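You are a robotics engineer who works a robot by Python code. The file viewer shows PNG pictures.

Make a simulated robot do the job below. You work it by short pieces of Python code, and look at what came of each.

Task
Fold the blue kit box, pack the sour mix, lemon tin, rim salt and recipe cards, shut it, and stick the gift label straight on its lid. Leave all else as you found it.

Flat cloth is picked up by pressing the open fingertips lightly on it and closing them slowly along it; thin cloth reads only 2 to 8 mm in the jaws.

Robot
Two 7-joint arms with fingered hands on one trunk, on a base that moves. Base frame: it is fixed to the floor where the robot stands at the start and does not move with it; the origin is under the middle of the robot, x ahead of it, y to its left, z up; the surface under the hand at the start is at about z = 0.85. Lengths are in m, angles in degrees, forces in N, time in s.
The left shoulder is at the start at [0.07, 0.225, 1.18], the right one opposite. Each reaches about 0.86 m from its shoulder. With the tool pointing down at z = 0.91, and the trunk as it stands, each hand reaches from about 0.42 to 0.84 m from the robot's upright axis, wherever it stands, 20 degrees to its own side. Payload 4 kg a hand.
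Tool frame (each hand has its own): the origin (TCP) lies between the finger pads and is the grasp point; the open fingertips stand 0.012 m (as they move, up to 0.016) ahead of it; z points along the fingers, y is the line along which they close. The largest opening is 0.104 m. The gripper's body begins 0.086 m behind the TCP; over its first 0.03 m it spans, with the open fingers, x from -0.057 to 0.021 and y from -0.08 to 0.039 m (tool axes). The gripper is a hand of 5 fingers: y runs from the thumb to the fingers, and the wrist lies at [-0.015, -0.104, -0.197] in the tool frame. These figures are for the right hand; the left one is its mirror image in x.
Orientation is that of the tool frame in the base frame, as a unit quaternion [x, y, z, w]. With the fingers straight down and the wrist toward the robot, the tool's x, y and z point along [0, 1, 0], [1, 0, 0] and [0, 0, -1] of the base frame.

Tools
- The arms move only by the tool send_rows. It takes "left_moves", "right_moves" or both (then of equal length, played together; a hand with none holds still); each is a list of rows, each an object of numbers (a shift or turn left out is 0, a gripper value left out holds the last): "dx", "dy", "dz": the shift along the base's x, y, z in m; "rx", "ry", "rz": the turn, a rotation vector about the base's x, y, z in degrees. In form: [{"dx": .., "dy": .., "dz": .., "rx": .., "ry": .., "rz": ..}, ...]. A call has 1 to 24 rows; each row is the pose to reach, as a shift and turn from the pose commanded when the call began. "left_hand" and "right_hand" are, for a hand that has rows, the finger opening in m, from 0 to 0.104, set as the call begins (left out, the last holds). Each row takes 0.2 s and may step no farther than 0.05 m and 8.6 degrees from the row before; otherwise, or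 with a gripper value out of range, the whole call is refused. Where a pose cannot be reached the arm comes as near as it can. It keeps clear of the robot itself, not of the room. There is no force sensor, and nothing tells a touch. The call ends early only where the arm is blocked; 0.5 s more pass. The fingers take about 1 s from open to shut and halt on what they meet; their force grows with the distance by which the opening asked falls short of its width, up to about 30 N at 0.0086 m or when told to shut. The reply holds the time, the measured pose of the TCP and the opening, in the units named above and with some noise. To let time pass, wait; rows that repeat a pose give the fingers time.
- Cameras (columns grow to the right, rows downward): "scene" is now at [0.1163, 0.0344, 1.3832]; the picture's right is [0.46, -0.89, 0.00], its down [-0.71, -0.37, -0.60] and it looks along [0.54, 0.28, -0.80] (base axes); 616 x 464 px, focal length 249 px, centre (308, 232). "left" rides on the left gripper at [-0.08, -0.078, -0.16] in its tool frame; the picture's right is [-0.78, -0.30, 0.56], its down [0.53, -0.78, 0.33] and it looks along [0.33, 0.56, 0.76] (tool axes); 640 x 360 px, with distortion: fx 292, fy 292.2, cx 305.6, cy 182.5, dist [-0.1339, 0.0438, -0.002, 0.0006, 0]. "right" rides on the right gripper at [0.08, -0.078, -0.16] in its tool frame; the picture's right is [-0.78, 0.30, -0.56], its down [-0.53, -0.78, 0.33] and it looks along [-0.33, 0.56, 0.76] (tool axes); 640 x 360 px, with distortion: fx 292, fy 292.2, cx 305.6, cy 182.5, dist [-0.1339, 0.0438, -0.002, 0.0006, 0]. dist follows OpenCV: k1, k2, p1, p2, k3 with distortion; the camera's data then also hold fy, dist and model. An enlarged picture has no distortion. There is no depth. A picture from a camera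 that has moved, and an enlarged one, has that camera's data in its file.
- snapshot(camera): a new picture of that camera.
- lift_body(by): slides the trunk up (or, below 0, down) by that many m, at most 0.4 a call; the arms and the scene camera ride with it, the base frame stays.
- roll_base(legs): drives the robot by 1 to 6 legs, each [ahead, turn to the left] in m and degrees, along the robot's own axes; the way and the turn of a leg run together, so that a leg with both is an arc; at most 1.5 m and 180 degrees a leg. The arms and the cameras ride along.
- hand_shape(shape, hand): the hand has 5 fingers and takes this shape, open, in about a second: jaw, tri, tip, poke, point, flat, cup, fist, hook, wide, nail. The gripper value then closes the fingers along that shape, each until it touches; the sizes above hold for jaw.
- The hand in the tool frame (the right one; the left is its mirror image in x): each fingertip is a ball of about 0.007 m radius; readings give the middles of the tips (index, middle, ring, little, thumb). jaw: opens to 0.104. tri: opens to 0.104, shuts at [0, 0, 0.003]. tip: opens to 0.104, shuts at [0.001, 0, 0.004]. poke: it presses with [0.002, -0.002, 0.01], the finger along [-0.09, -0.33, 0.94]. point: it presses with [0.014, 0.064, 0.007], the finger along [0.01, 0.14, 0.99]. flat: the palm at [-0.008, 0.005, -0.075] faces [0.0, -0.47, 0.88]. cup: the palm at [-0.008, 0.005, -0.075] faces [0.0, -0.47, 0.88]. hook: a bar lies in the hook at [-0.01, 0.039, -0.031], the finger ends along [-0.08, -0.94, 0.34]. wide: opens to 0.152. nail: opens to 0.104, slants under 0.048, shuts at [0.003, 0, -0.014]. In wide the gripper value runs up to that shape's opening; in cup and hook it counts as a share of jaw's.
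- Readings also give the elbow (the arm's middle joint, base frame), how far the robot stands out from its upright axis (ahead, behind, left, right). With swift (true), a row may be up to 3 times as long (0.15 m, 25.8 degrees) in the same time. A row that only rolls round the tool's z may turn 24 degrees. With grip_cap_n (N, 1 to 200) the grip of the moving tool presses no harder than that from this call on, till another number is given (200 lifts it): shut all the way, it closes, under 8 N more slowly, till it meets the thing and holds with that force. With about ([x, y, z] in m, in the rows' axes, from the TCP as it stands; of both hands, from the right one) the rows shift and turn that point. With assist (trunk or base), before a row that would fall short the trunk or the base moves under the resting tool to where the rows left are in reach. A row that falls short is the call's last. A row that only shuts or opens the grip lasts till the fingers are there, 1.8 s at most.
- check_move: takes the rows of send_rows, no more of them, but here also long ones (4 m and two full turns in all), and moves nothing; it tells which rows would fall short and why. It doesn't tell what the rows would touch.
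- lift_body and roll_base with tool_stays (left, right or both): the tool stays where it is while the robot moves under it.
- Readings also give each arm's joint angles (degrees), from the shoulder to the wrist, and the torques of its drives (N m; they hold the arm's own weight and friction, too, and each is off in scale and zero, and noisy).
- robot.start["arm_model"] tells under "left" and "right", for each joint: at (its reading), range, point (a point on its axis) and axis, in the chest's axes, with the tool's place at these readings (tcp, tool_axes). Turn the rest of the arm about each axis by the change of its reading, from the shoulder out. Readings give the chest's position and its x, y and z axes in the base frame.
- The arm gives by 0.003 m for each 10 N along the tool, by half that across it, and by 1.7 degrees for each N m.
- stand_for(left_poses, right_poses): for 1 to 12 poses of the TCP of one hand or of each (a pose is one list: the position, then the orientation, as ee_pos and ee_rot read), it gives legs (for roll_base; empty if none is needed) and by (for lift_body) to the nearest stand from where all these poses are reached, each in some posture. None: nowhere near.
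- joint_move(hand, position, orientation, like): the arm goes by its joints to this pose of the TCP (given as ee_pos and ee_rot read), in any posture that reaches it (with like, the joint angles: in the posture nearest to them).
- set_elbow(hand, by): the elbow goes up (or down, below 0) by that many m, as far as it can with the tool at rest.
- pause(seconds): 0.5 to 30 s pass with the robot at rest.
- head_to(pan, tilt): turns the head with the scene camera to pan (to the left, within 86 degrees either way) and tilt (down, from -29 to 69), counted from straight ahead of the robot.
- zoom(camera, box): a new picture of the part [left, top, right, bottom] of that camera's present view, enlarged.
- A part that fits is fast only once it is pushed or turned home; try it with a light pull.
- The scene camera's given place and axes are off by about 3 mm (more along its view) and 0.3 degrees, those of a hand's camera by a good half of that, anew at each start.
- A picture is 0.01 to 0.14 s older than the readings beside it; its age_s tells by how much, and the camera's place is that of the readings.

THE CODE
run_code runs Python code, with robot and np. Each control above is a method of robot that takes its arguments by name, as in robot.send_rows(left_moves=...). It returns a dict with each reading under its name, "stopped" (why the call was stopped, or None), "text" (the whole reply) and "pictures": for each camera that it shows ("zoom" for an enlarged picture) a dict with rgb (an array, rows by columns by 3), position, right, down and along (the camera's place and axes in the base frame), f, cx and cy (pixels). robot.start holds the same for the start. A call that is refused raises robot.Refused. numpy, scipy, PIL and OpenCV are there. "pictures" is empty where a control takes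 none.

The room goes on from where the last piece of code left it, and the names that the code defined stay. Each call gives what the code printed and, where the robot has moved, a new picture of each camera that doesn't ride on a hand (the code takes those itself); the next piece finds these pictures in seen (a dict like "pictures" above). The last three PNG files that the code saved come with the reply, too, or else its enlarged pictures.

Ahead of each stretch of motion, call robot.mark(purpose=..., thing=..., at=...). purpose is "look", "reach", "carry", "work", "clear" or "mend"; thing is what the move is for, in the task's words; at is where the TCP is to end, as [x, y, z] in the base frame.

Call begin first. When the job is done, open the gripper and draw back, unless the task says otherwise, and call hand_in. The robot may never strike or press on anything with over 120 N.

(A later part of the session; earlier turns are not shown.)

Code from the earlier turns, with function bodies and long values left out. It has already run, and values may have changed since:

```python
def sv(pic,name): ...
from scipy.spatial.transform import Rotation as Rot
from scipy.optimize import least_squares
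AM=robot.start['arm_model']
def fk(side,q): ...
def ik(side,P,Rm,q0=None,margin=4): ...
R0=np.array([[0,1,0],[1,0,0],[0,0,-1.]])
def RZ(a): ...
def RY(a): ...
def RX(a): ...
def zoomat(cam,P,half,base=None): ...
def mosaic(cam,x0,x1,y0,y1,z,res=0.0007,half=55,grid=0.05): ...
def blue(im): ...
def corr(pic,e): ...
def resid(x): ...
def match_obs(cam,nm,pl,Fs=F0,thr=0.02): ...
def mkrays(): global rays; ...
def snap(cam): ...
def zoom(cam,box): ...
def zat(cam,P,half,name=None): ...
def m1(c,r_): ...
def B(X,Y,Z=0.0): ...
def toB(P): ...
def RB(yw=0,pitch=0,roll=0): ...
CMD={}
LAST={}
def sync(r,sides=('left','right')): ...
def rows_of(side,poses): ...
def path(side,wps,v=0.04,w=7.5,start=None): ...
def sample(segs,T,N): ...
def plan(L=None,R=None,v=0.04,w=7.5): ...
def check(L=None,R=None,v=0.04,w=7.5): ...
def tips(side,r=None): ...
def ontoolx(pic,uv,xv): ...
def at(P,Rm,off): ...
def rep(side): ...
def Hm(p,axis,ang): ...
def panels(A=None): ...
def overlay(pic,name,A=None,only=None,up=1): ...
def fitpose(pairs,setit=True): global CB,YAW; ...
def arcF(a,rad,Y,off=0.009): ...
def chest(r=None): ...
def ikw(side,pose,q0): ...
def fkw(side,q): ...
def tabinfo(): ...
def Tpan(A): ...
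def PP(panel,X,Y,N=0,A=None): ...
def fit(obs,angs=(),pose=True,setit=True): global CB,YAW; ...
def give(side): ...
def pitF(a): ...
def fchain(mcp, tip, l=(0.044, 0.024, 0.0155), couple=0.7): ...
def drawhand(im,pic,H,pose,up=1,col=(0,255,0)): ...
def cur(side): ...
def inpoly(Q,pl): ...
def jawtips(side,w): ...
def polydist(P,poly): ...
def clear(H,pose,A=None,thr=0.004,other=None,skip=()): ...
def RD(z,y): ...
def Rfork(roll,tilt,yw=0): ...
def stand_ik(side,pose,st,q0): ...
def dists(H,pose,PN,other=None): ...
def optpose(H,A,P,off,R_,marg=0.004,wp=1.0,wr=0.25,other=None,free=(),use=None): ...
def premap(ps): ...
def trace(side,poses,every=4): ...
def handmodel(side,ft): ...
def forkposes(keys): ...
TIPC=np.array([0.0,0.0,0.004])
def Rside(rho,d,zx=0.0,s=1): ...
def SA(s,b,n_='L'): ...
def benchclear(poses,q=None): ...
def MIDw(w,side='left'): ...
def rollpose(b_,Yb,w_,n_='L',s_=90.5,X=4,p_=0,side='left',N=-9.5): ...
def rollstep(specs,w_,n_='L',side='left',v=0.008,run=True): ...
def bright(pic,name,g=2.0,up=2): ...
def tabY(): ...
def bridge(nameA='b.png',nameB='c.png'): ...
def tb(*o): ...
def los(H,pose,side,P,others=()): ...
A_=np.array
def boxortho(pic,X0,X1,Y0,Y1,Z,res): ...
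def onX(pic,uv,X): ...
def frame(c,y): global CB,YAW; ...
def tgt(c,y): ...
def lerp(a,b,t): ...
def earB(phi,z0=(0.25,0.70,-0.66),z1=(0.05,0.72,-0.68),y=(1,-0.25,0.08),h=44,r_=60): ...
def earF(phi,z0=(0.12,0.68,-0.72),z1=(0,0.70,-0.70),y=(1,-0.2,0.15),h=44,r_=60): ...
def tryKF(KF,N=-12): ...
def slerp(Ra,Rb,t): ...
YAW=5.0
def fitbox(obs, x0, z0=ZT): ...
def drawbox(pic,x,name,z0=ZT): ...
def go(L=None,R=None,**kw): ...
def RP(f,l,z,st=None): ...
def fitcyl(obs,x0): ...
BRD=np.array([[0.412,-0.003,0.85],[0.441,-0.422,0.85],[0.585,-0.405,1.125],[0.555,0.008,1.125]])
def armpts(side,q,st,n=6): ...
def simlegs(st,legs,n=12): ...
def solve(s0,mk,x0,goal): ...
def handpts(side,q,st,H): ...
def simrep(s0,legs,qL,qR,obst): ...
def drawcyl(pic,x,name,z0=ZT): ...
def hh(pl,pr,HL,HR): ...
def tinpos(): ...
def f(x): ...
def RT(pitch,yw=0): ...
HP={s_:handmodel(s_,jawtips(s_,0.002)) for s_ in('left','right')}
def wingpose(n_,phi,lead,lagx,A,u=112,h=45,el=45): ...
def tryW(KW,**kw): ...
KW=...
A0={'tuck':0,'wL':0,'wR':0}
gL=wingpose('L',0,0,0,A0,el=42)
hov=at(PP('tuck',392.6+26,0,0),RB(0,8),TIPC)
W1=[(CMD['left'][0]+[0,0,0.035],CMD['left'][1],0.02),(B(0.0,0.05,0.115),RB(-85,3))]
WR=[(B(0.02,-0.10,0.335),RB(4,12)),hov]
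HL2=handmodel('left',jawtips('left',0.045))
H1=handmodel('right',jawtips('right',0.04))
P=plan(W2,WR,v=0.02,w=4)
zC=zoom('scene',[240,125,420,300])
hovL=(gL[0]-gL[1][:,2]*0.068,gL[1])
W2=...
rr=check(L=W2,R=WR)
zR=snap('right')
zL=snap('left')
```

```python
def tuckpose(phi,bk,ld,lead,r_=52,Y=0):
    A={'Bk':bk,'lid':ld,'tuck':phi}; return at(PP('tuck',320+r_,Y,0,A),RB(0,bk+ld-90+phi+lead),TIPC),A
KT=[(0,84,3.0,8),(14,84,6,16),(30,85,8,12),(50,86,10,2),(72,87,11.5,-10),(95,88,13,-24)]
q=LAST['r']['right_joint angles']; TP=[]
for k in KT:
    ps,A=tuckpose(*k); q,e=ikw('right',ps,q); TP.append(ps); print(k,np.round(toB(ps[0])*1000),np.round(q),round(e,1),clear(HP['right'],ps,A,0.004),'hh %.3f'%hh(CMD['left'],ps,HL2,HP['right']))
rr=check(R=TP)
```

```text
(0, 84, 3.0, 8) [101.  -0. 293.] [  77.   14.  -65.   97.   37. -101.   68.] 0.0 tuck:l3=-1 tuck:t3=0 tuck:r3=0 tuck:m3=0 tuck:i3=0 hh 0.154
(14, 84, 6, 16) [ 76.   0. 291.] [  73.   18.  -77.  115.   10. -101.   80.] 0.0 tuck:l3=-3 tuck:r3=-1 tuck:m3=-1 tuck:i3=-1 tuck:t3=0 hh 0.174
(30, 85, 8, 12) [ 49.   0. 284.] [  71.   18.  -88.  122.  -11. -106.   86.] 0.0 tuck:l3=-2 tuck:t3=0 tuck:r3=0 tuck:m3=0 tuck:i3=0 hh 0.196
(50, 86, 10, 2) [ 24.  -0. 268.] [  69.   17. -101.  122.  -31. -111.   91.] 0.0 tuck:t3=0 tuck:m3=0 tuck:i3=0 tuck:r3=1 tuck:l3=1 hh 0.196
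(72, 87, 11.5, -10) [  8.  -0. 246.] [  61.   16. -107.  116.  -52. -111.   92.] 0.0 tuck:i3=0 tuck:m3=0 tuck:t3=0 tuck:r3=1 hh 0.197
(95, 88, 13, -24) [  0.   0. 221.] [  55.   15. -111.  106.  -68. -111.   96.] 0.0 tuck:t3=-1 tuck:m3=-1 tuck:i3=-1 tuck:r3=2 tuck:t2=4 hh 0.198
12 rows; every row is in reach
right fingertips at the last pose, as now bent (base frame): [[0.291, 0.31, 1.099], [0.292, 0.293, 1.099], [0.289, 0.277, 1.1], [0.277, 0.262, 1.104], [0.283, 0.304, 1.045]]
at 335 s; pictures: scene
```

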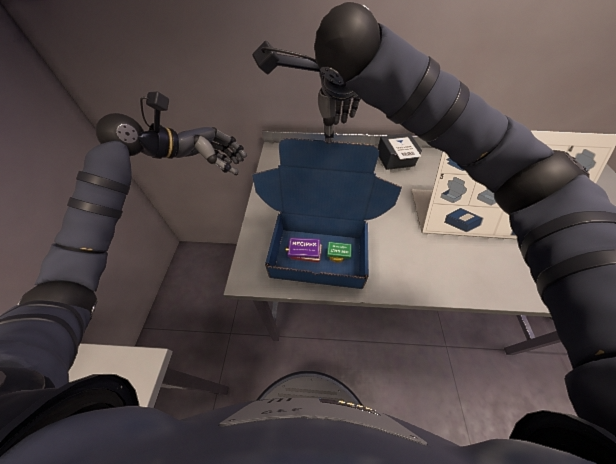

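```python
r=robot.hand_shape(shape='tri',hand='right'); r=robot.hand_shape(shape='tri',hand='left'); LAST['r']=r; print(r['right_fingertips'],r['left_fingertips'])
r=go(R=[(TP[0][0],TP[0][1],0.016)],rh=0.03); print(r['right_fingertips'])
r=go(R=[CMD['right']],rh=0.0,grip_cap_n=25); print(r['right_fingertips']); give('right')
zC=zoom('scene',[240,105,420,300]); overlay(zC,'c.png',up=2)
zL=snap('left'); overlay(zL,'b.png',up=2)
```

```text
[[0.0091, 0.0584, 0.0032], [-0.0078, 0.0588, 0.0036], [-0.0251, -0.0071, -0.0552], [-0.0358, -0.0084, -0.0613], [0.0012, -0.0591, 0.0018]] [[-0.009, 0.0572, 0.0031], [0.0091, 0.058, 0.0035], [0.0251, -0.0075, -0.0494], [0.0366, -0.0084, -0.0555], [0.0001, -0.0592, 0.002]]
right N 3 box [101.    0.  293.5] err [-0.1  0.   0.4] 0.2deg w 0.0277 q [76.3, 14.0, -64.3, 97.0, 36.2, -100.8, 67.3]
[[0.0083, 0.021, 0.0039], [-0.0095, 0.0217, 0.0039], [-0.0251, -0.0071, -0.0552], [-0.0366, -0.0076, -0.0623], [0.0, -0.022, 0.0028]]
right N 1 box [101.3  -0.5 292.8] err [ 0.2 -0.5 -0.3] 0.2deg w 0.0002 q [76.3, 13.9, -64.3, 96.9, 36.2, -100.8, 67.4]
[[0.011, 0.0037, 0.0043], [-0.0099, 0.0045, 0.0029], [-0.0253, -0.0068, -0.0601], [-0.036, -0.0088, -0.066], [0.0008, -0.008, 0.0024]]
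right give tool mm [-0.5  0.2  0.3] rot tool deg [-0.11  0.18 -0.03] box mm [ 0.2 -0.5 -0.3]
at 341 s; pictures: scene, c.png, b.png
```

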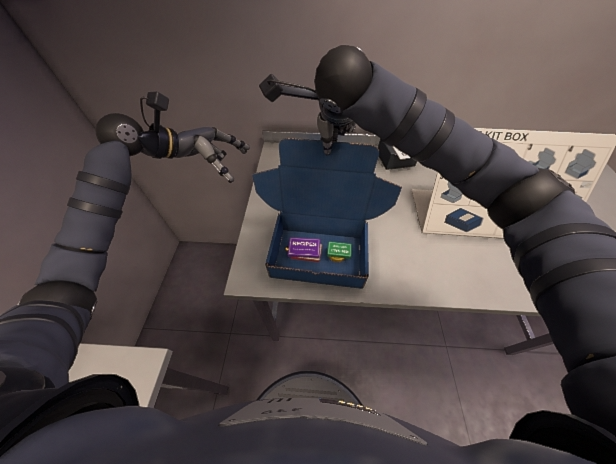

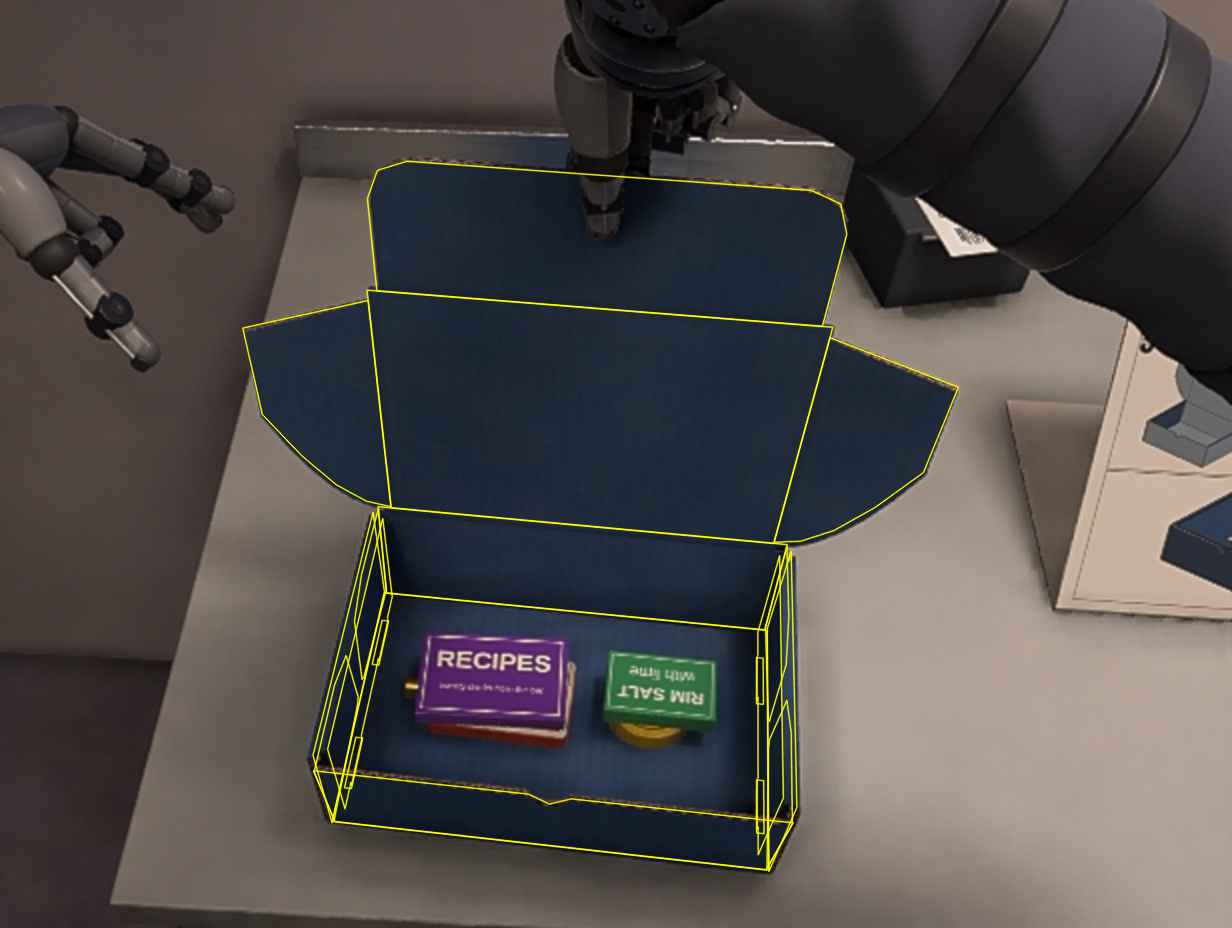

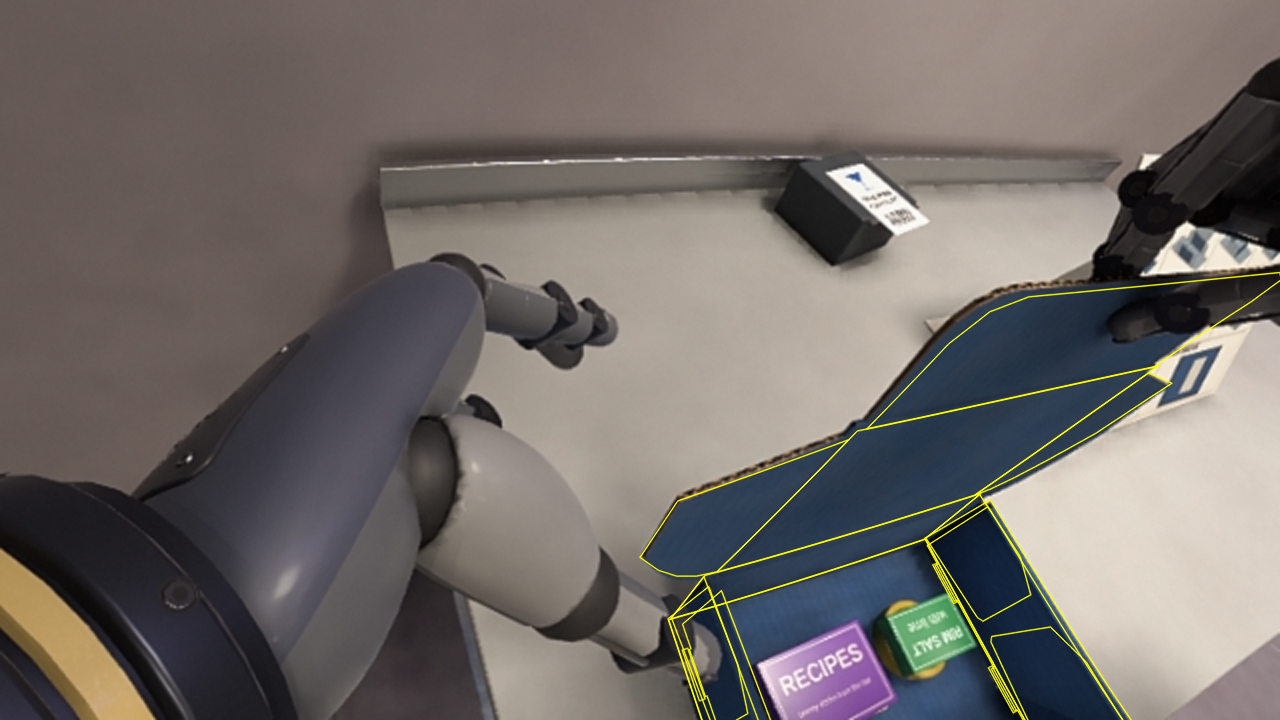

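```python
robot.mark(purpose='work',thing='tuck flap of the lid',at=TP[-1][0].tolist())
r=go(R=TP[1:3],v=0.014,w=6); give('right'); print(r['right_fingertips'])
A=tuckpose(*KT[2])[1]
zC=zoom('scene',[240,105,420,300]); overlay(zC,'c.png',A,up=1)
zL=snap('left'); overlay(zL,'b.png',A,up=2)
```

```text
right N 7 box [ 47.7  -1.  287. ] err [-1.8 -1.   3.3] 0.5deg w 0.0002 q [71.4, 18.4, -88.4, 122.3, -10.4, -105.9, 86.9]
right give tool mm [-1.   1.  -3.6] rot tool deg [0.1  0.36 0.26] box mm [-1.8 -1.   3.3]
[[0.008, 0.0038, 0.0056], [-0.0086, 0.0039, 0.0029], [-0.0246, -0.004, -0.0648], [-0.0375, -0.006, -0.07], [0.0004, -0.0074, 0.0018]]
at 344 s; pictures: scene, c.png, b.png
```

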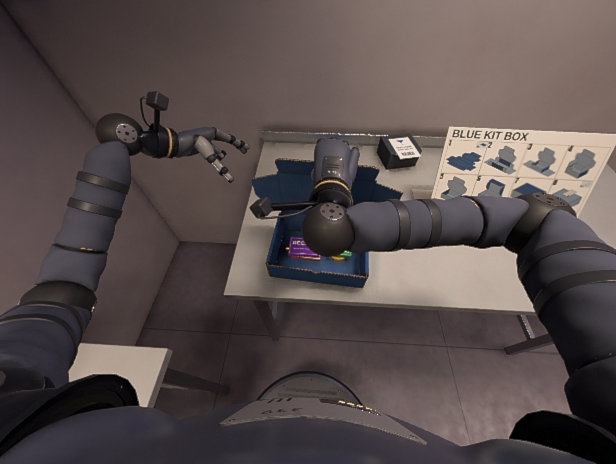

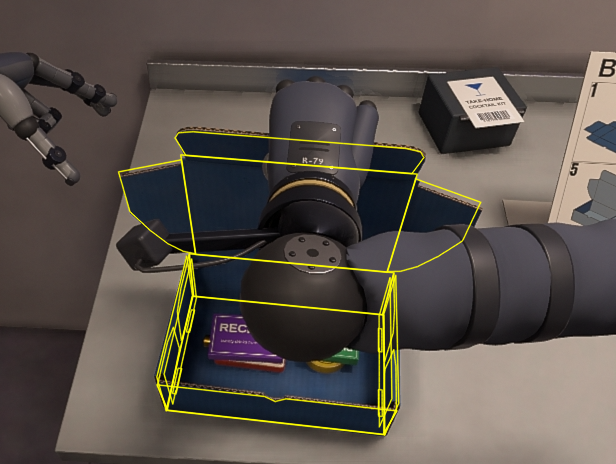

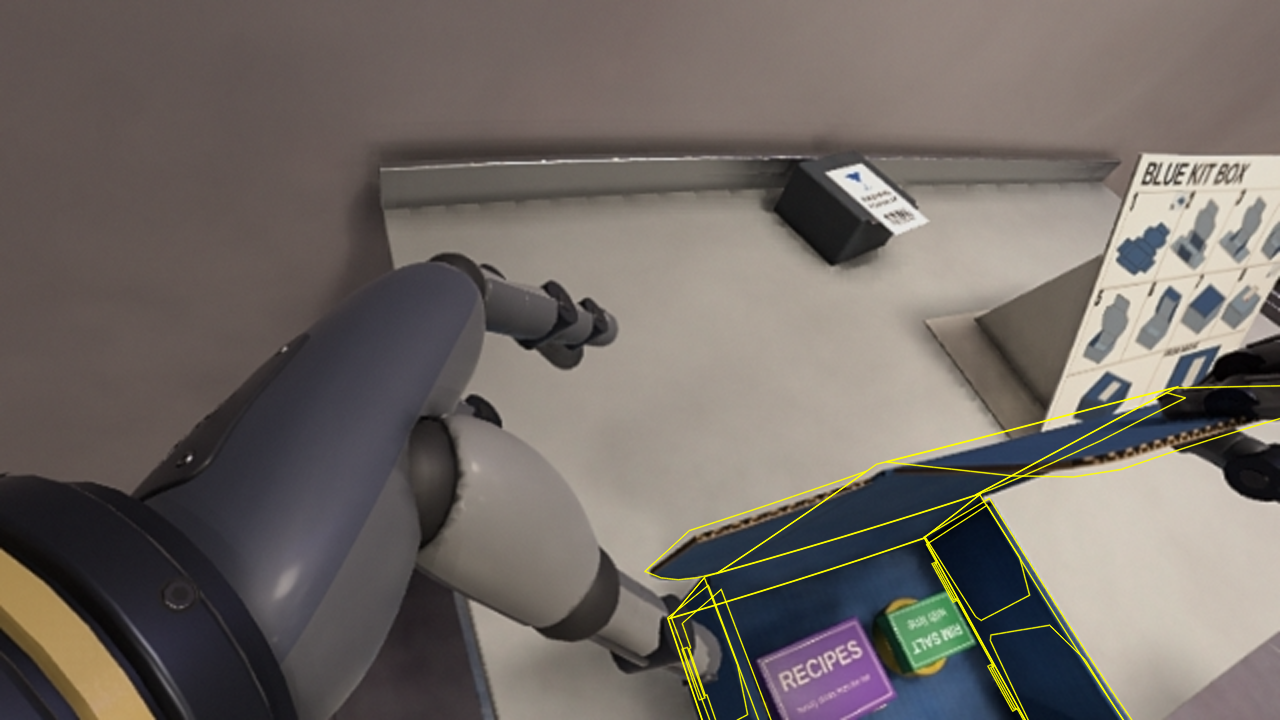

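```python
r=go(R=TP[3:],v=0.014,w=6); give('right'); print(r['right_fingertips'])
A=tuckpose(*KT[-1])[1]
zC=zoom('scene',[240,105,420,300]); overlay(zC,'c.png',A,up=2)
zL=snap('left'); overlay(zL,'b.png',A,up=2)
```

```text
right N 7 box [ -2.6   1.1 225.7] err [-3.1  1.   4.7] 1.1deg w 0.0002 q [49.0, 17.3, -103.5, 106.7, -74.2, -104.2, 93.7]
right give tool mm [ 1.1  4.2 -3.7] rot tool deg [-0.89  0.54  0.17] box mm [-3.   1.1  4.7]
[[0.0078, 0.0035, 0.0045], [-0.0086, 0.0039, 0.0029], [-0.0246, -0.004, -0.0648], [-0.0375, -0.006, -0.07], [0.0002, -0.0088, 0.0029]]
at 349 s; pictures: scene, c.png, b.png
```

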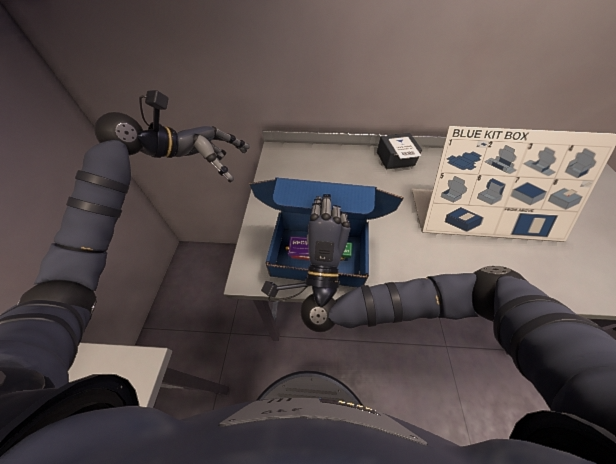

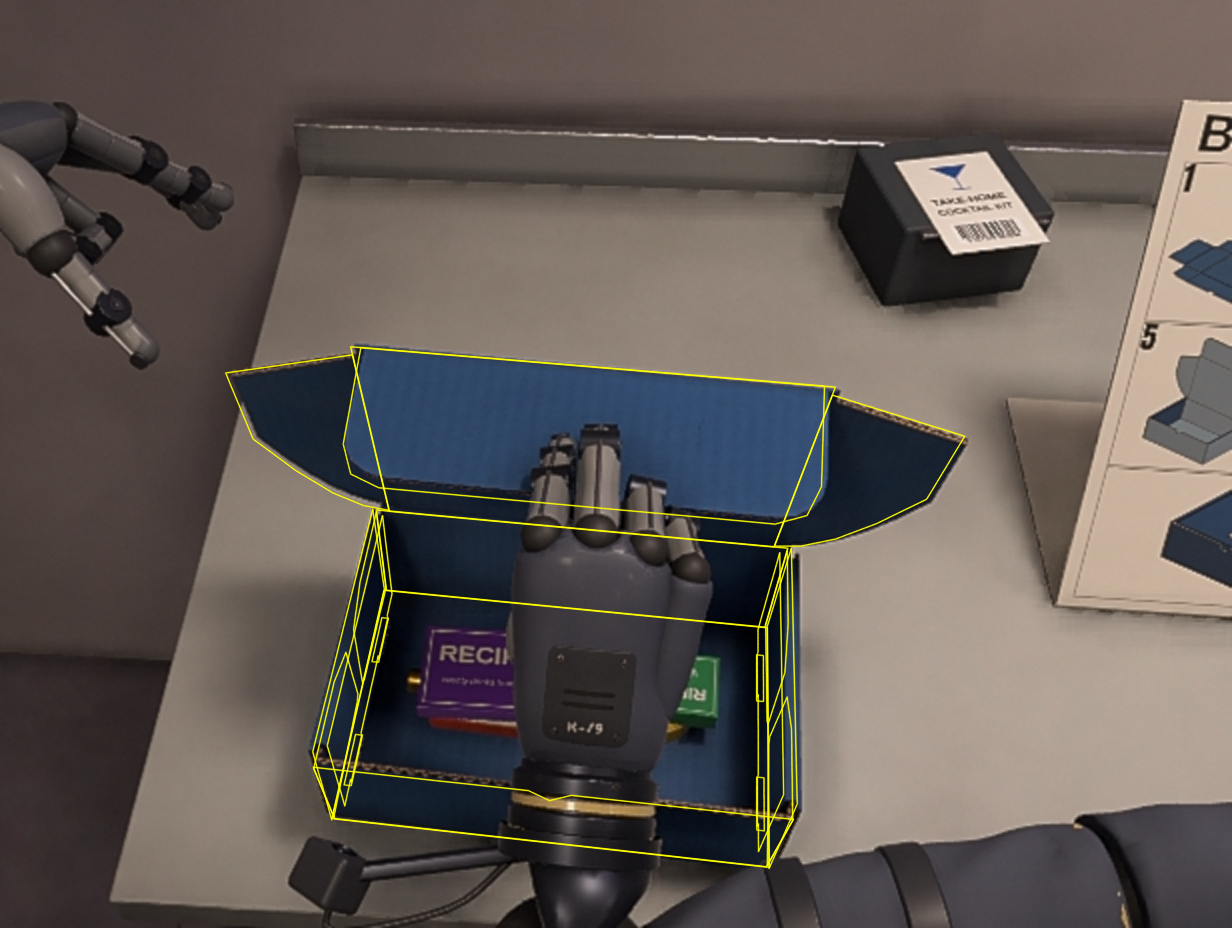

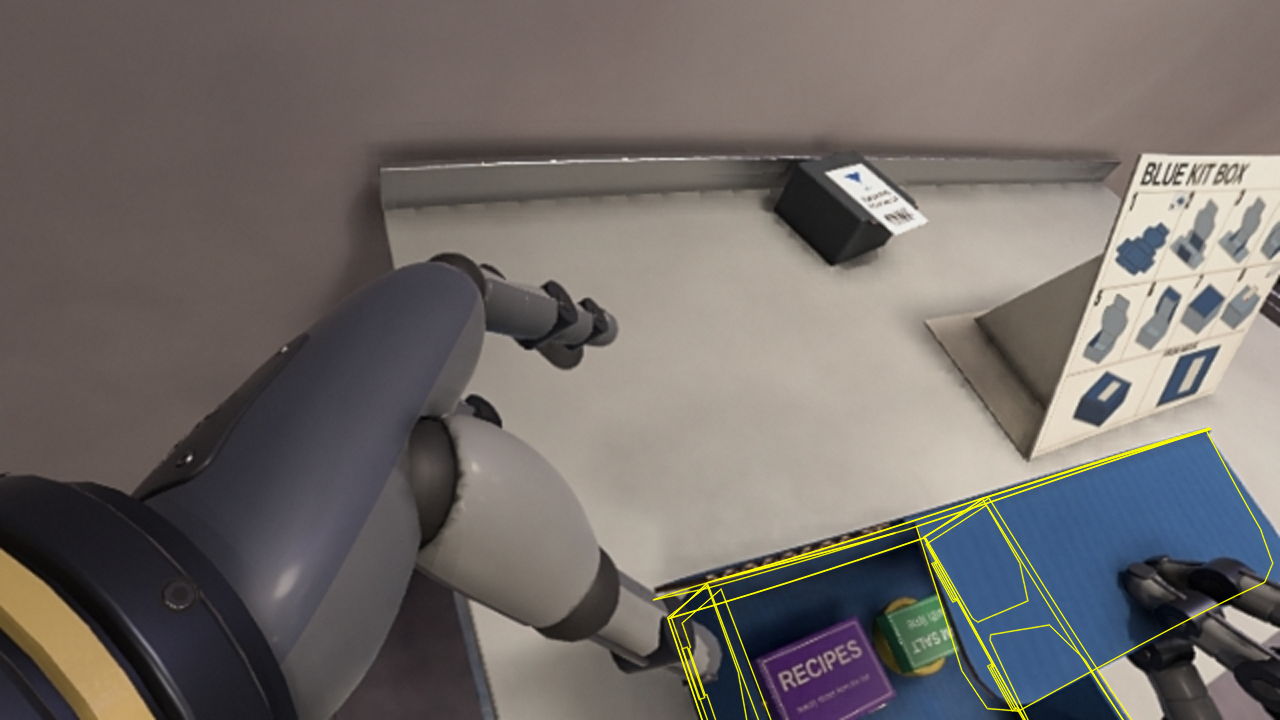

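```python
def tritips(side,w):
    m=-1 if side=='left' else 1
    t=np.array([[0.009,0.007+w/2,0.004],[-0.009,0.007+w/2,0.004],[-0.025,-0.007,-0.055],[-0.036,-0.008,-0.061],[0,-0.008-w/2,0.003]]); t[:,0]*=m; return t
def trimodel(side,w):
    C_,r_,n_=handmodel(side,tritips(side,w)); m=-1 if side=='left' else 1
    ex=np.array([[-0.027*m,0.032,-0.035],[-0.027*m,0.012,-0.032],[-0.042*m,0.025,-0.045],[-0.04*m,0.008,-0.042]])
    return np.concatenate([C_,ex]),np.r_[r_,[0.01]*4],list(n_)+['rk']*4
HT={s_:trimodel(s_,0.05) for s_ in('left','right')}; HP={s_:trimodel(s_,0.002) for s_ in('left','right')}
A1={'Bk':85,'lid':6,'tuck':58,'wL':0,'wR':0}
gR=wingpose('R',0,0,0,A1,el=42); hovR=(gR[0]-gR[1][:,2]*0.062,gR[1])
c0=CMD['right']
WR=[(c0[0]+RZ(YAW)@[-0.045,-0.01,0.018],c0[1],0.02),(B(-0.025,-0.14,0.245),slerp(c0[1],hovR[1],0.45)),(hovR[0]+RZ(YAW)@[-0.04,-0.012,0.005],slerp(c0[1],hovR[1],0.88)),hovR]
for p in plan(None,WR,v=0.02,w=4)['right'][2:]:
    c=clear(HT['right'],p,A1,0.012)
    if c: print(np.round(toB(p[0])*1000),c)
print(min((polydist(p[0]+HT['right'][0]@p[1].T,BRD)-HT['right'][1]).min() for p in plan(None,WR)['right']))
rr=check(R=WR); trace('right',WR,1); assert 'every row' in rr['text']
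robot.mark(purpose='clear',thing='tuck flap of the lid',at=WR[0][0].tolist())
r=go(R=[CMD['right']],rh=0.05)
robot.mark(purpose='reach',thing='wings of the lid',at=gR[0].tolist())
r=go(R=WR)
zC=zoom('scene',[240,105,420,300]); overlay(zC,'c.png',A1,up=2)
zL=snap('left'); overlay(zL,'b.png',A1,up=2); zR=snap('right'); overlay(zR,'a.png',A1,up=2)
```

```text
0.113074299366498
15 rows; right hand would fall short: row 8, 9, 10 (row 8: joint 4 at its end (1 is at the shoulder); short by 0.012 m and 4.0 degrees; another posture of the arm reaches the last pose; with assist the robot looks for a place from which the rows are in reach)
right fingertips at the last pose, as now bent (base frame): [[0.378, 0.106, 1.089], [0.38, 0.093, 1.077], [0.372, 0.032, 1.11], [0.37, 0.02, 1.105], [0.366, 0.099, 1.083]]
0 [  47.   18. -106.  115.  -78. -108.   86.] 0.0
1 [ 16.  54. -55. 140. -43. -61. 103.] 2.49
2 [ 39.  77. -49. 122.  58. -27.  71.] 0.0
3 [ 45.  66. -48. 107.  84. -37.  49.] 0.0
Traceback (most recent call last):
  File "code207", line 17, in <module>
    rr=check(R=WR); trace('right',WR,1); assert 'every row' in rr['text']
                                                ^^^^^^^^^^^^^^^^^^^^^^^^^
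AssertionError
at 351 s; pictures: scene
```

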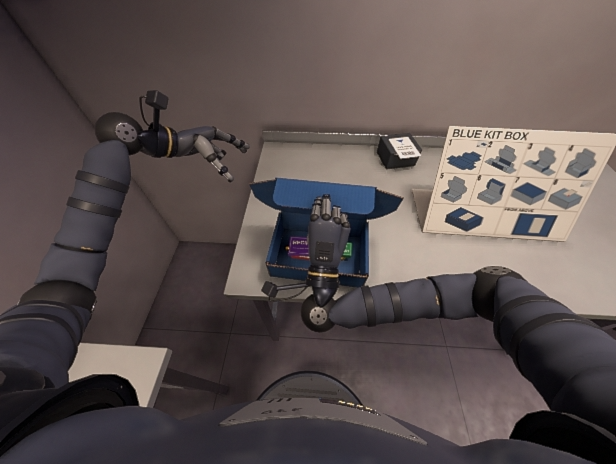

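```python
p=snap('scene'); overlay(p,'s.png',A={'tuck':90},up=2)
print(A1, gR, hovR)
```

```text
{'Bk': 85, 'lid': 6, 'tuck': 58, 'wL': 0, 'wR': 0} (array([0.37373995, 0.14321736, 1.044163  ]), array([[-0.02959986,  0.9995387 , -0.00679982],
       [ 0.6686014 ,  0.02485564,  0.74320547],
       [ 0.74303164,  0.01745241, -0.66902869]])) (array([0.37416153, 0.09713862, 1.08564278]), array([[-0.02959986,  0.9995387 , -0.00679982],
       [ 0.6686014 ,  0.02485564,  0.74320547],
       [ 0.74303164,  0.01745241, -0.66902869]]))
at 353 s; pictures: s.png
```

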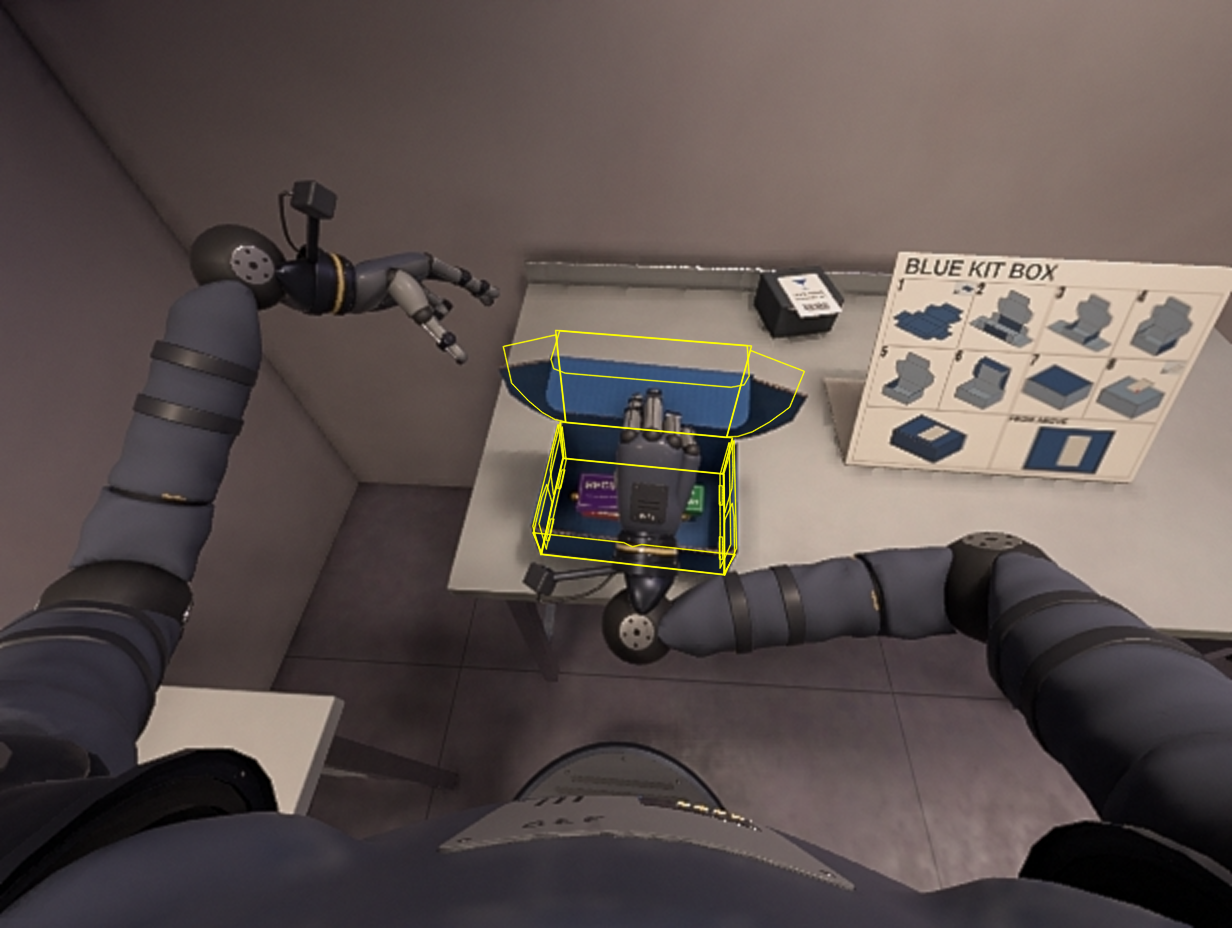

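```python
z=zoom('scene',[415,120,616,250]); sv(z,'b.png')
print(LAST['r']['text'])
print([ (np.round(toB(w[0])*1000)) for w in WR])
```

```text
time_s: 347.8
left_ee_pos: [0.3719, 0.5193, 1.0895]
left_ee_rot: [0.632, 0.659, -0.297, 0.28]
left_width: 0.0976
left_shape: tri
left_fingertips: [[-0.009, 0.0572, 0.0031], [0.0088, 0.0591, 0.0042], [0.0253, -0.0068, -0.0553], [0.0374, -0.0087, -0.0614], [0.0001, -0.0592, 0.002]]
left_joint angles: [33.5, 38.0, -11.3, 95.0, 74.7, -71.4, 32.2]
left_joint torques: [13.97, 6.17, 4.99, 5.38, 0.52, 0.88, 0.0]
left_elbow: [-0.0036, 0.706, 1.0694]
right_ee_pos: [0.2801, 0.305, 1.0777]
right_ee_rot: [0.522, 0.538, 0.477, 0.459]
right_width: 0.0002
right_shape: tri
right_fingertips: [[0.0078, 0.0035, 0.0045], [-0.0086, 0.0039, 0.0029], [-0.0246, -0.004, -0.0648], [-0.0375, -0.006, -0.07], [0.0002, -0.0088, 0.0029]]
right_joint angles: [49.0, 17.3, -103.5, 106.7, -74.2, -104.2, 93.7]
right_joint torques: [7.93, 0.68, 2.87, 1.31, 0.92, -0.07, -0.02]
right_elbow: [0.1267, -0.016, 1.0631]
right joints allow a turn about the tool's z of: [80.0, -210.0]
trunk travel left (down, up): [-0.775, 0.165]
robot x, y, heading: [-0.202, 0.2663, 4.3]
stands out: [0.673, 0.27, 0.499, 0.367]
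chest position: [-0.2056, 0.266, 1.2795]
chest axes: [[0.9973, 0.0728, 0.0011], [-0.0728, 0.9973, -0.0001], [-0.0011, 0.0001, 1.0]]
head pan, tilt: [4.0, 53.9]
[array([-45., -10., 239.]), array([ -25., -140.,  245.]), array([  46., -221.,  239.]), array([  86., -209.,  234.])]
at 355 s; pictures: b.png
```

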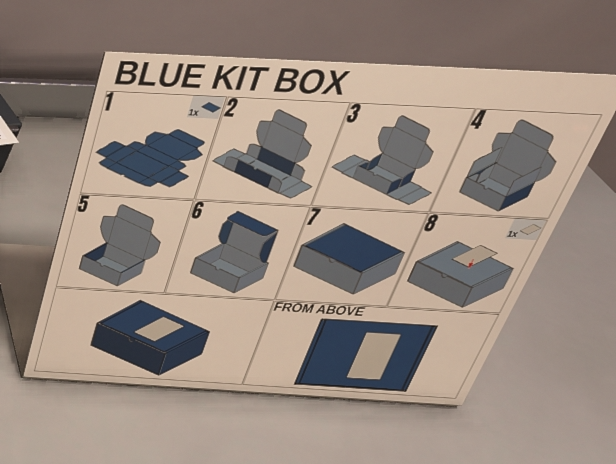

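```python
for w_ in WR: print(np.round(toB(w_[0])*1000), np.round(Rot.from_matrix(RZ(YAW).T@w_[1]@R0.T).as_rotvec(degrees=True)))
def tryP(side,W,A,H,other=None,v=0.04,w=7.5,thr=0.012,every=1):
    segs,T=path(side,W,v,w); N=int(np.ceil(T)); P=sample(segs,T,N); q=LAST['r'][side+'_joint angles']
    for i,ps in enumerate(P):
        q,e=ikw(side,ps,q)
        if i%every==0 or i==N-1:
            Wp=ps[0]+H[0]@ps[1].T
            print(i,np.round(toB(ps[0])*1000),np.round(q).astype(int),round(e,1),'brd %.3f'%(polydist(Wp,np.array(BRD))-H[1]).min(),clear(H,ps,A,thr,other))
    return P
Ra=CMD['right'][1]
def mid(a): return slerp(Ra,hovR[1],a)
W=[WR[0],(B(-0.02,-0.10,0.25),mid(0.35)),(B(0.03,-0.19,0.25),mid(0.75)),hovR]
P=tryP('right',W,A1,HT['right'])
print(robot.start['arm_model']['right'])
```

```text
[-45. -10. 239.] [  0. -82.  -0.]
[ -25. -140.  245.] [ 24. -47.   0.]
[  46. -221.  239.] [ 43. -11.   0.]
[  86. -209.  234.] [48. -1.  0.]
0 [-17.  -4. 228.] [  48   18 -104  110  -75 -106   91] 0.0 brd 0.364 
1 [-35.  -8. 235.] [  48   18 -105  113  -77 -107   88] 0.0 brd 0.373 
2 [-42. -20. 240.] [  48   21 -105  118  -75 -107   88] 0.0 brd 0.370 
3 [-36. -41. 243.] [  48   26 -103  125  -69 -104   92] 0.0 brd 0.352 
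4 [-31. -61. 245.] [  49   33 -101  131  -61 -101   96] 0.0 brd 0.332 
5 [-25. -82. 248.] [ 51  40 -98 137 -53 -96 101] 0.0 brd 0.312 
6 [ -19. -102.  250.] [ 30  45 -71 140 -48 -77  95] 0.4 brd 0.292 
7 [  -9. -120.  250.] [  2  33 -34 140 -32 -53  74] 1.3 brd 0.271 tuck:i3=10
8 [   1. -138.  250.] [ -7 -11   1 140  16 -53   3] 1.3 brd 0.250 
9 [  11. -156.  250.] [  1 -11   9 140  22 -69   5] 0.4 brd 0.228 
10 [  21. -174.  250.] [  7  -7  14 137  28 -79   9] 0.0 brd 0.207 
11 [  32. -191.  249.] [ 13  -3  18 132  34 -87  13] 0.0 brd 0.186 
12 [  50. -197.  244.] [ 19  -1  20 125  38 -92  15] 0.0 brd 0.163 
13 [  68. -203.  239.] [ 24   2  21 116  41 -96  17] 0.0 brd 0.138 
14 [  86. -209.  234.] [ 29   4  22 107  44 -99  18] 0.0 brd 0.113 
{'at': [92.21, 16.93, -72.01, 99.67, -122.11, 100.72, -105.7], 'range': [[-66.0, 170.0], [-23.0, 147.0], [-147.0, 147.0], [2.0, 144.0], [-164.0, 164.0], [-115.0, 115.0], [-172.0, 172.0]], 'point': [[0.0697, -0.1552, 0.0001], [0.0697, -0.2252, 0.0], [0.1643, -0.254, 0.0037], [0.3904, -0.3031, 0.0187], [0.4201, -0.2119, 0.0511], [0.4413, -0.0126, 0.1162], [0.4744, -0.0126, 0.0723]], 'axis': [[0.0, -1.0, -0.0002], [0.0389, 0.0002, -0.9992], [0.9559, -0.2912, 0.0371], [-0.1268, -0.2957, 0.9468], [0.1003, 0.9458, 0.3088], [-0.7685, 0.2708, -0.5798], [0.6023, 0.0001, -0.7983]], 'slides': [False, False, False, False, False, False, False], 'tcp': [0.5458, 0.0025, -0.081], 'tool_axes': [[0.0001, 1.0, 0.0003], [1.0, -0.0001, 0.0006], [0.0006, 0.0003, -1.0]]}
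at 355 s; pictures: none, as the robot has not moved
```

```python
cpos,cA=chest(); SH=cpos+cA@[0.07,-0.225,0]
WO=A_([-0.015,-0.104,-0.197])
PN={k:v for k,v in panels(A1).items() if not k.startswith('slot')}
H=HT['right']
p0=(B(-0.04,-0.012,0.238),Ra)
def mk(x):
    W=[p0]
    for k,a in enumerate((1/3,2/3)):
        p=p0[0]+a*(hovR[0]-p0[0])+x[6*k:6*k+3]/1000; Rm=Rot.from_rotvec(np.radians(x[6*k+3:6*k+6])).as_matrix()@slerp(Ra,hovR[1],a); W.append((p,Rm))
    return W+[hovR]
def f(x):
    W=mk(x); out=[]
    for a,b in zip(W[:-1],W[1:]):
        for t in (0.25,0.5,0.75,1.0):
            ps=(a[0]+t*(b[0]-a[0]),slerp(a[1],b[1],t))
            d=np.linalg.norm(ps[0]+ps[1]@WO-SH); out.append(max(0.35-d,0)*3000)
            D=dists(H,ps,PN,None); out.append(sum(np.maximum(0.018-dd,0).max() for dd in D.values())*3000)
    return np.r_[out,x*np.tile([.15,.15,.15,.3,.3,.3],2)]
s=least_squares(f,np.r_[-30,0,0,0,0,0,-20,-20,0,0,0,0.],max_nfev=25,x_scale=10); print(np.round(s.x),s.cost)
W=mk(s.x); P=tryP('right',W,A1,H,thr=0.016)
check(R=W)
```

```text
[  2. -14. -38.   8. -18.   7.   8. -21. -15.  13. -22.   5.] 77.37812736741071
0 [-33. -10. 235.] [  48   19 -105  113  -77 -107   88] 0.0 brd 0.370 
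1 [-31. -28. 230.] [  48   24 -106  117  -76 -105   95] 0.0 brd 0.356 
2 [-21. -48. 221.] [  49   30 -107  118  -75 -100  107] 0.0 brd 0.327 
3 [-10. -67. 211.] [  51   36 -108  118  -74  -96  119] 0.0 brd 0.296 
4 [  1. -87. 201.] [  52   42 -109  117  -74  -91  131] 0.0 brd 0.266 
5 [  12. -106.  203.] [  55   47 -109  119  -72  -84  140] 0.0 brd 0.242 
6 [  25. -124.  208.] [  59   54 -109  121  -69  -75  149] 0.0 brd 0.220 
7 [  37. -142.  214.] [  62   59 -109  121  -68  -66  158] 0.0 brd 0.197 
8 [  49. -160.  219.] [  64   65 -107  120  -68  -55  168] 0.0 brd 0.175 
9 [  55. -169.  222.] [ 58  69 -94 121 -63 -42 168] 0.0 brd 0.164 
10 [  61. -176.  224.] [ 62  71 -94 121 -54 -33 166] 0.0 brd 0.155 
11 [  66. -183.  226.] [ 69  72 -96 120 -42 -25 162] 0.0 brd 0.146 
12 [  71. -189.  228.] [  80   73 -104  119  -26  -17  155] 0.0 brd 0.138 
13 [  76. -196.  230.] [  97   71 -120  116  -12  -11  149] 0.0 brd 0.129 
14 [  81. -202.  232.] [ 114   66 -137  112   -4   -4  152] 0.0 brd 0.121 
15 [  86. -209.  234.] [ 119   62 -143  106  -13    5  168] 0.5 brd 0.113 
16 rows; every row is in reach
right fingertips at the last pose, as now bent (base frame): [[0.378, 0.106, 1.088], [0.38, 0.096, 1.077], [0.372, 0.032, 1.11], [0.37, 0.02, 1.105], [0.367, 0.099, 1.083]]
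at 357 s; pictures: scene
```

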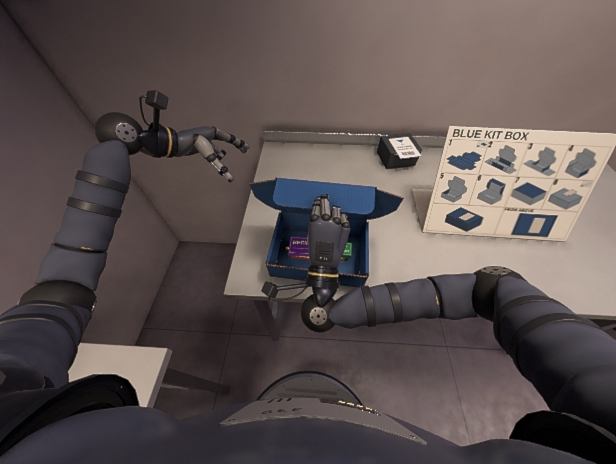

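```python
r=robot.check_move(right_moves=rows_of('right',P)); print(r['text']); print([k for k in r.keys()])
```

```text
every row is in reach
right fingertips at the last pose, as now bent (base frame): [[0.378, 0.107, 1.089], [0.38, 0.093, 1.077], [0.372, 0.032, 1.11], [0.37, 0.02, 1.105], [0.367, 0.099, 1.083]]
['stopped', 'text', 'every row is in reach', 'right fingertips at the last pose, as now bent (base frame)', 'pictures']
at 359 s; pictures: scene
```

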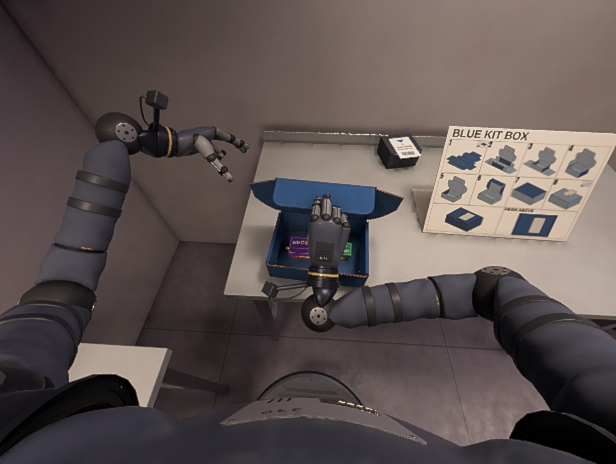

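```python
def ikc(side,pose,q0,wc=0.003):
    c,A=chest(); P_=A.T@(pose[0]-c); Rm=A.T@pose[1]
    m=AM[side]; rg=np.array(m['range']); lo=rg[:,0]+4;hi=rg[:,1]-4; mid_=(lo+hi)/2; hw=(hi-lo)/2
    q0=np.clip(np.array(q0,float),lo+.01,hi-.01)
    def f(q):
        p,R,_=fk(side,q); return np.r_[(p-P_)*100,Rot.from_matrix(R@Rm.T).as_rotvec()*20,(q-q0)*0.001,((q-mid_)/hw)**3*0.06]
    s=least_squares(f,q0,bounds=(lo,hi),max_nfev=80); 
    return s.x,np.linalg.norm(s.fun[:6]),c+A@fk(side,s.x)[2][3]
q=LAST['r']['right_joint angles']
for i,ps in enumerate(P):
    q,e,el=ikc('right',ps,q); print(i,np.round(q).astype(int),round(e,2),np.round(el,3))
KW=[(0,0,0,84,3.8,42),(12,8,0,84,3.8,42),(25,6,0,84,4,42),(45,0,5,84,4,42),(70,-4,15,85,4,42),(96,-6,23,86,4,42),(97,-6,23,88,16,46),(96,-6,23,89,28,52),(95,-6,23,89,39,58)]
for phi,lead,lagx,bk,ld,el in KW:
    A={'Bk':bk,'lid':ld,'tuck':62,'wL':phi,'wR':phi}
    q,e,elb=ikc('right',wingpose('R',phi,lead,lagx,A,el=el),q); print(phi,ld,np.round(q).astype(int),round(e,2),np.round(elb,3))
```

```text
0 [ 34  20 -91 113 -85 -93  86] 0.0 [ 0.063 -0.037  1.017]
1 [ 26  25 -83 117 -88 -84  93] 0.0 [ 0.027 -0.067  1.006]
2 [ 22  31 -77 118 -88 -76 103] 0.0 [ 0.007 -0.097  1.01 ]
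3 [ 20  36 -73 118 -88 -70 115] 0.0 [-0.006 -0.125  1.021]
4 [ 19  41 -70 117 -88 -65 127] 0.0 [-0.013 -0.15   1.037]
5 [ 19  47 -66 119 -84 -59 135] 0.0 [-0.017 -0.174  1.055]
6 [ 19  52 -62 121 -79 -51 141] 0.0 [-0.022 -0.195  1.076]
7 [ 18  56 -55 121 -74 -42 148] 0.0 [-0.03  -0.212  1.094]
8 [ 14  58 -46 120 -72 -30 155] 0.0 [-0.042 -0.221  1.102]
9 [ 12  59 -39 121 -56 -22 146] 0.0 [-0.047 -0.226  1.107]
10 [ 18  63 -41 121 -35 -19 135] 0.0 [-0.035 -0.237  1.132]
11 [ 28  68 -49 120 -14 -17 124] 0.0 [-0.021 -0.247  1.164]
12 [ 43  71 -61 119   8 -15 112] 0.0 [-0.007 -0.253  1.197]
13 [ 61  73 -77 116  37 -14  93] 0.0 [ 0.006 -0.255  1.227]
14 [ 67  72 -80 112  71 -18  64] 0.0 [ 0.015 -0.252  1.237]
15 [ 67  70 -76 107  90 -27  50] 0.0 [ 0.024 -0.248  1.234]
0 3.8 [ 63  62 -76 104  78 -28  61] 0.0 [ 0.057 -0.223  1.207]
12 3.8 [ 47  60 -59 118  34 -46 106] 0.0 [ 0.04  -0.219  1.164]
25 4 [ 41  55 -54 124  21 -62 118] 0.0 [ 0.041 -0.203  1.135]
45 4 [ 38  48 -51 128  15 -78 125] 0.0 [ 0.05  -0.176  1.103]
70 4 [ 33  36 -48 129   6 -96 132] 0.0 [ 0.057 -0.121  1.056]
96 4 [  25   14  -42  125  -17 -110  131] 0.0 [ 0.036 -0.012  0.994]
97 16 [  9  11 -41 129 -37 -96 130] 0.0 [-0.05   0.003  0.959]
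96 28 [ -3  11 -40 130 -48 -81 135] 0.0 [-0.117 -0.003  0.953]
95 39 [-10  11 -40 127 -57 -71 141] 0.0 [-0.16  -0.009  0.956]
at 359 s; pictures: none, as the robot has not moved
```

```python
robot.mark(purpose='clear',thing='tuck flap of the blue kit box',at=p0[0].tolist())
go(R=[CMD['right']],rh=0.05)
robot.mark(purpose='reach',thing='right wing of the lid',at=hovR[0].tolist())
W=mk(s.x); W[0]=(W[0][0],W[0][1],0.02)
rc=check(R=W); assert 'every row' in rc['text']
r=go(R=W)
print(r['right_elbow'])
p=snap('scene'); overlay(p,'s.png',A=A1,up=2)
pl=snap('left'); overlay(pl,'l.png',A=A1,up=2)
pr=snap('right'); overlay(pr,'r.png',A=A1,up=2)
```

```text
right N 1 box [  1.9   0.6 220.9] err [ 1.4  0.6 -0.1] 0.1deg w 0.0498 q [48.7, 17.2, -103.2, 106.0, -73.5, -104.1, 93.7]
17 rows; every row is in reach
right fingertips at the last pose, as now bent (base frame): [[0.405, 0.107, 1.09], [0.408, 0.096, 1.077], [0.369, 0.039, 1.103], [0.368, 0.027, 1.1], [0.342, 0.099, 1.083]]
right N 17 box [  87.8 -210.2  234.1] err [ 1.5 -1.1  0.5] 0.2deg w 0.0499 q [122.8, 60.3, -146.9, 106.9, -9.0, 4.6, 165.5]
[0.0565, -0.2215, 1.3572]
at 368 s; pictures: scene, s.png, l.png, r.png
```

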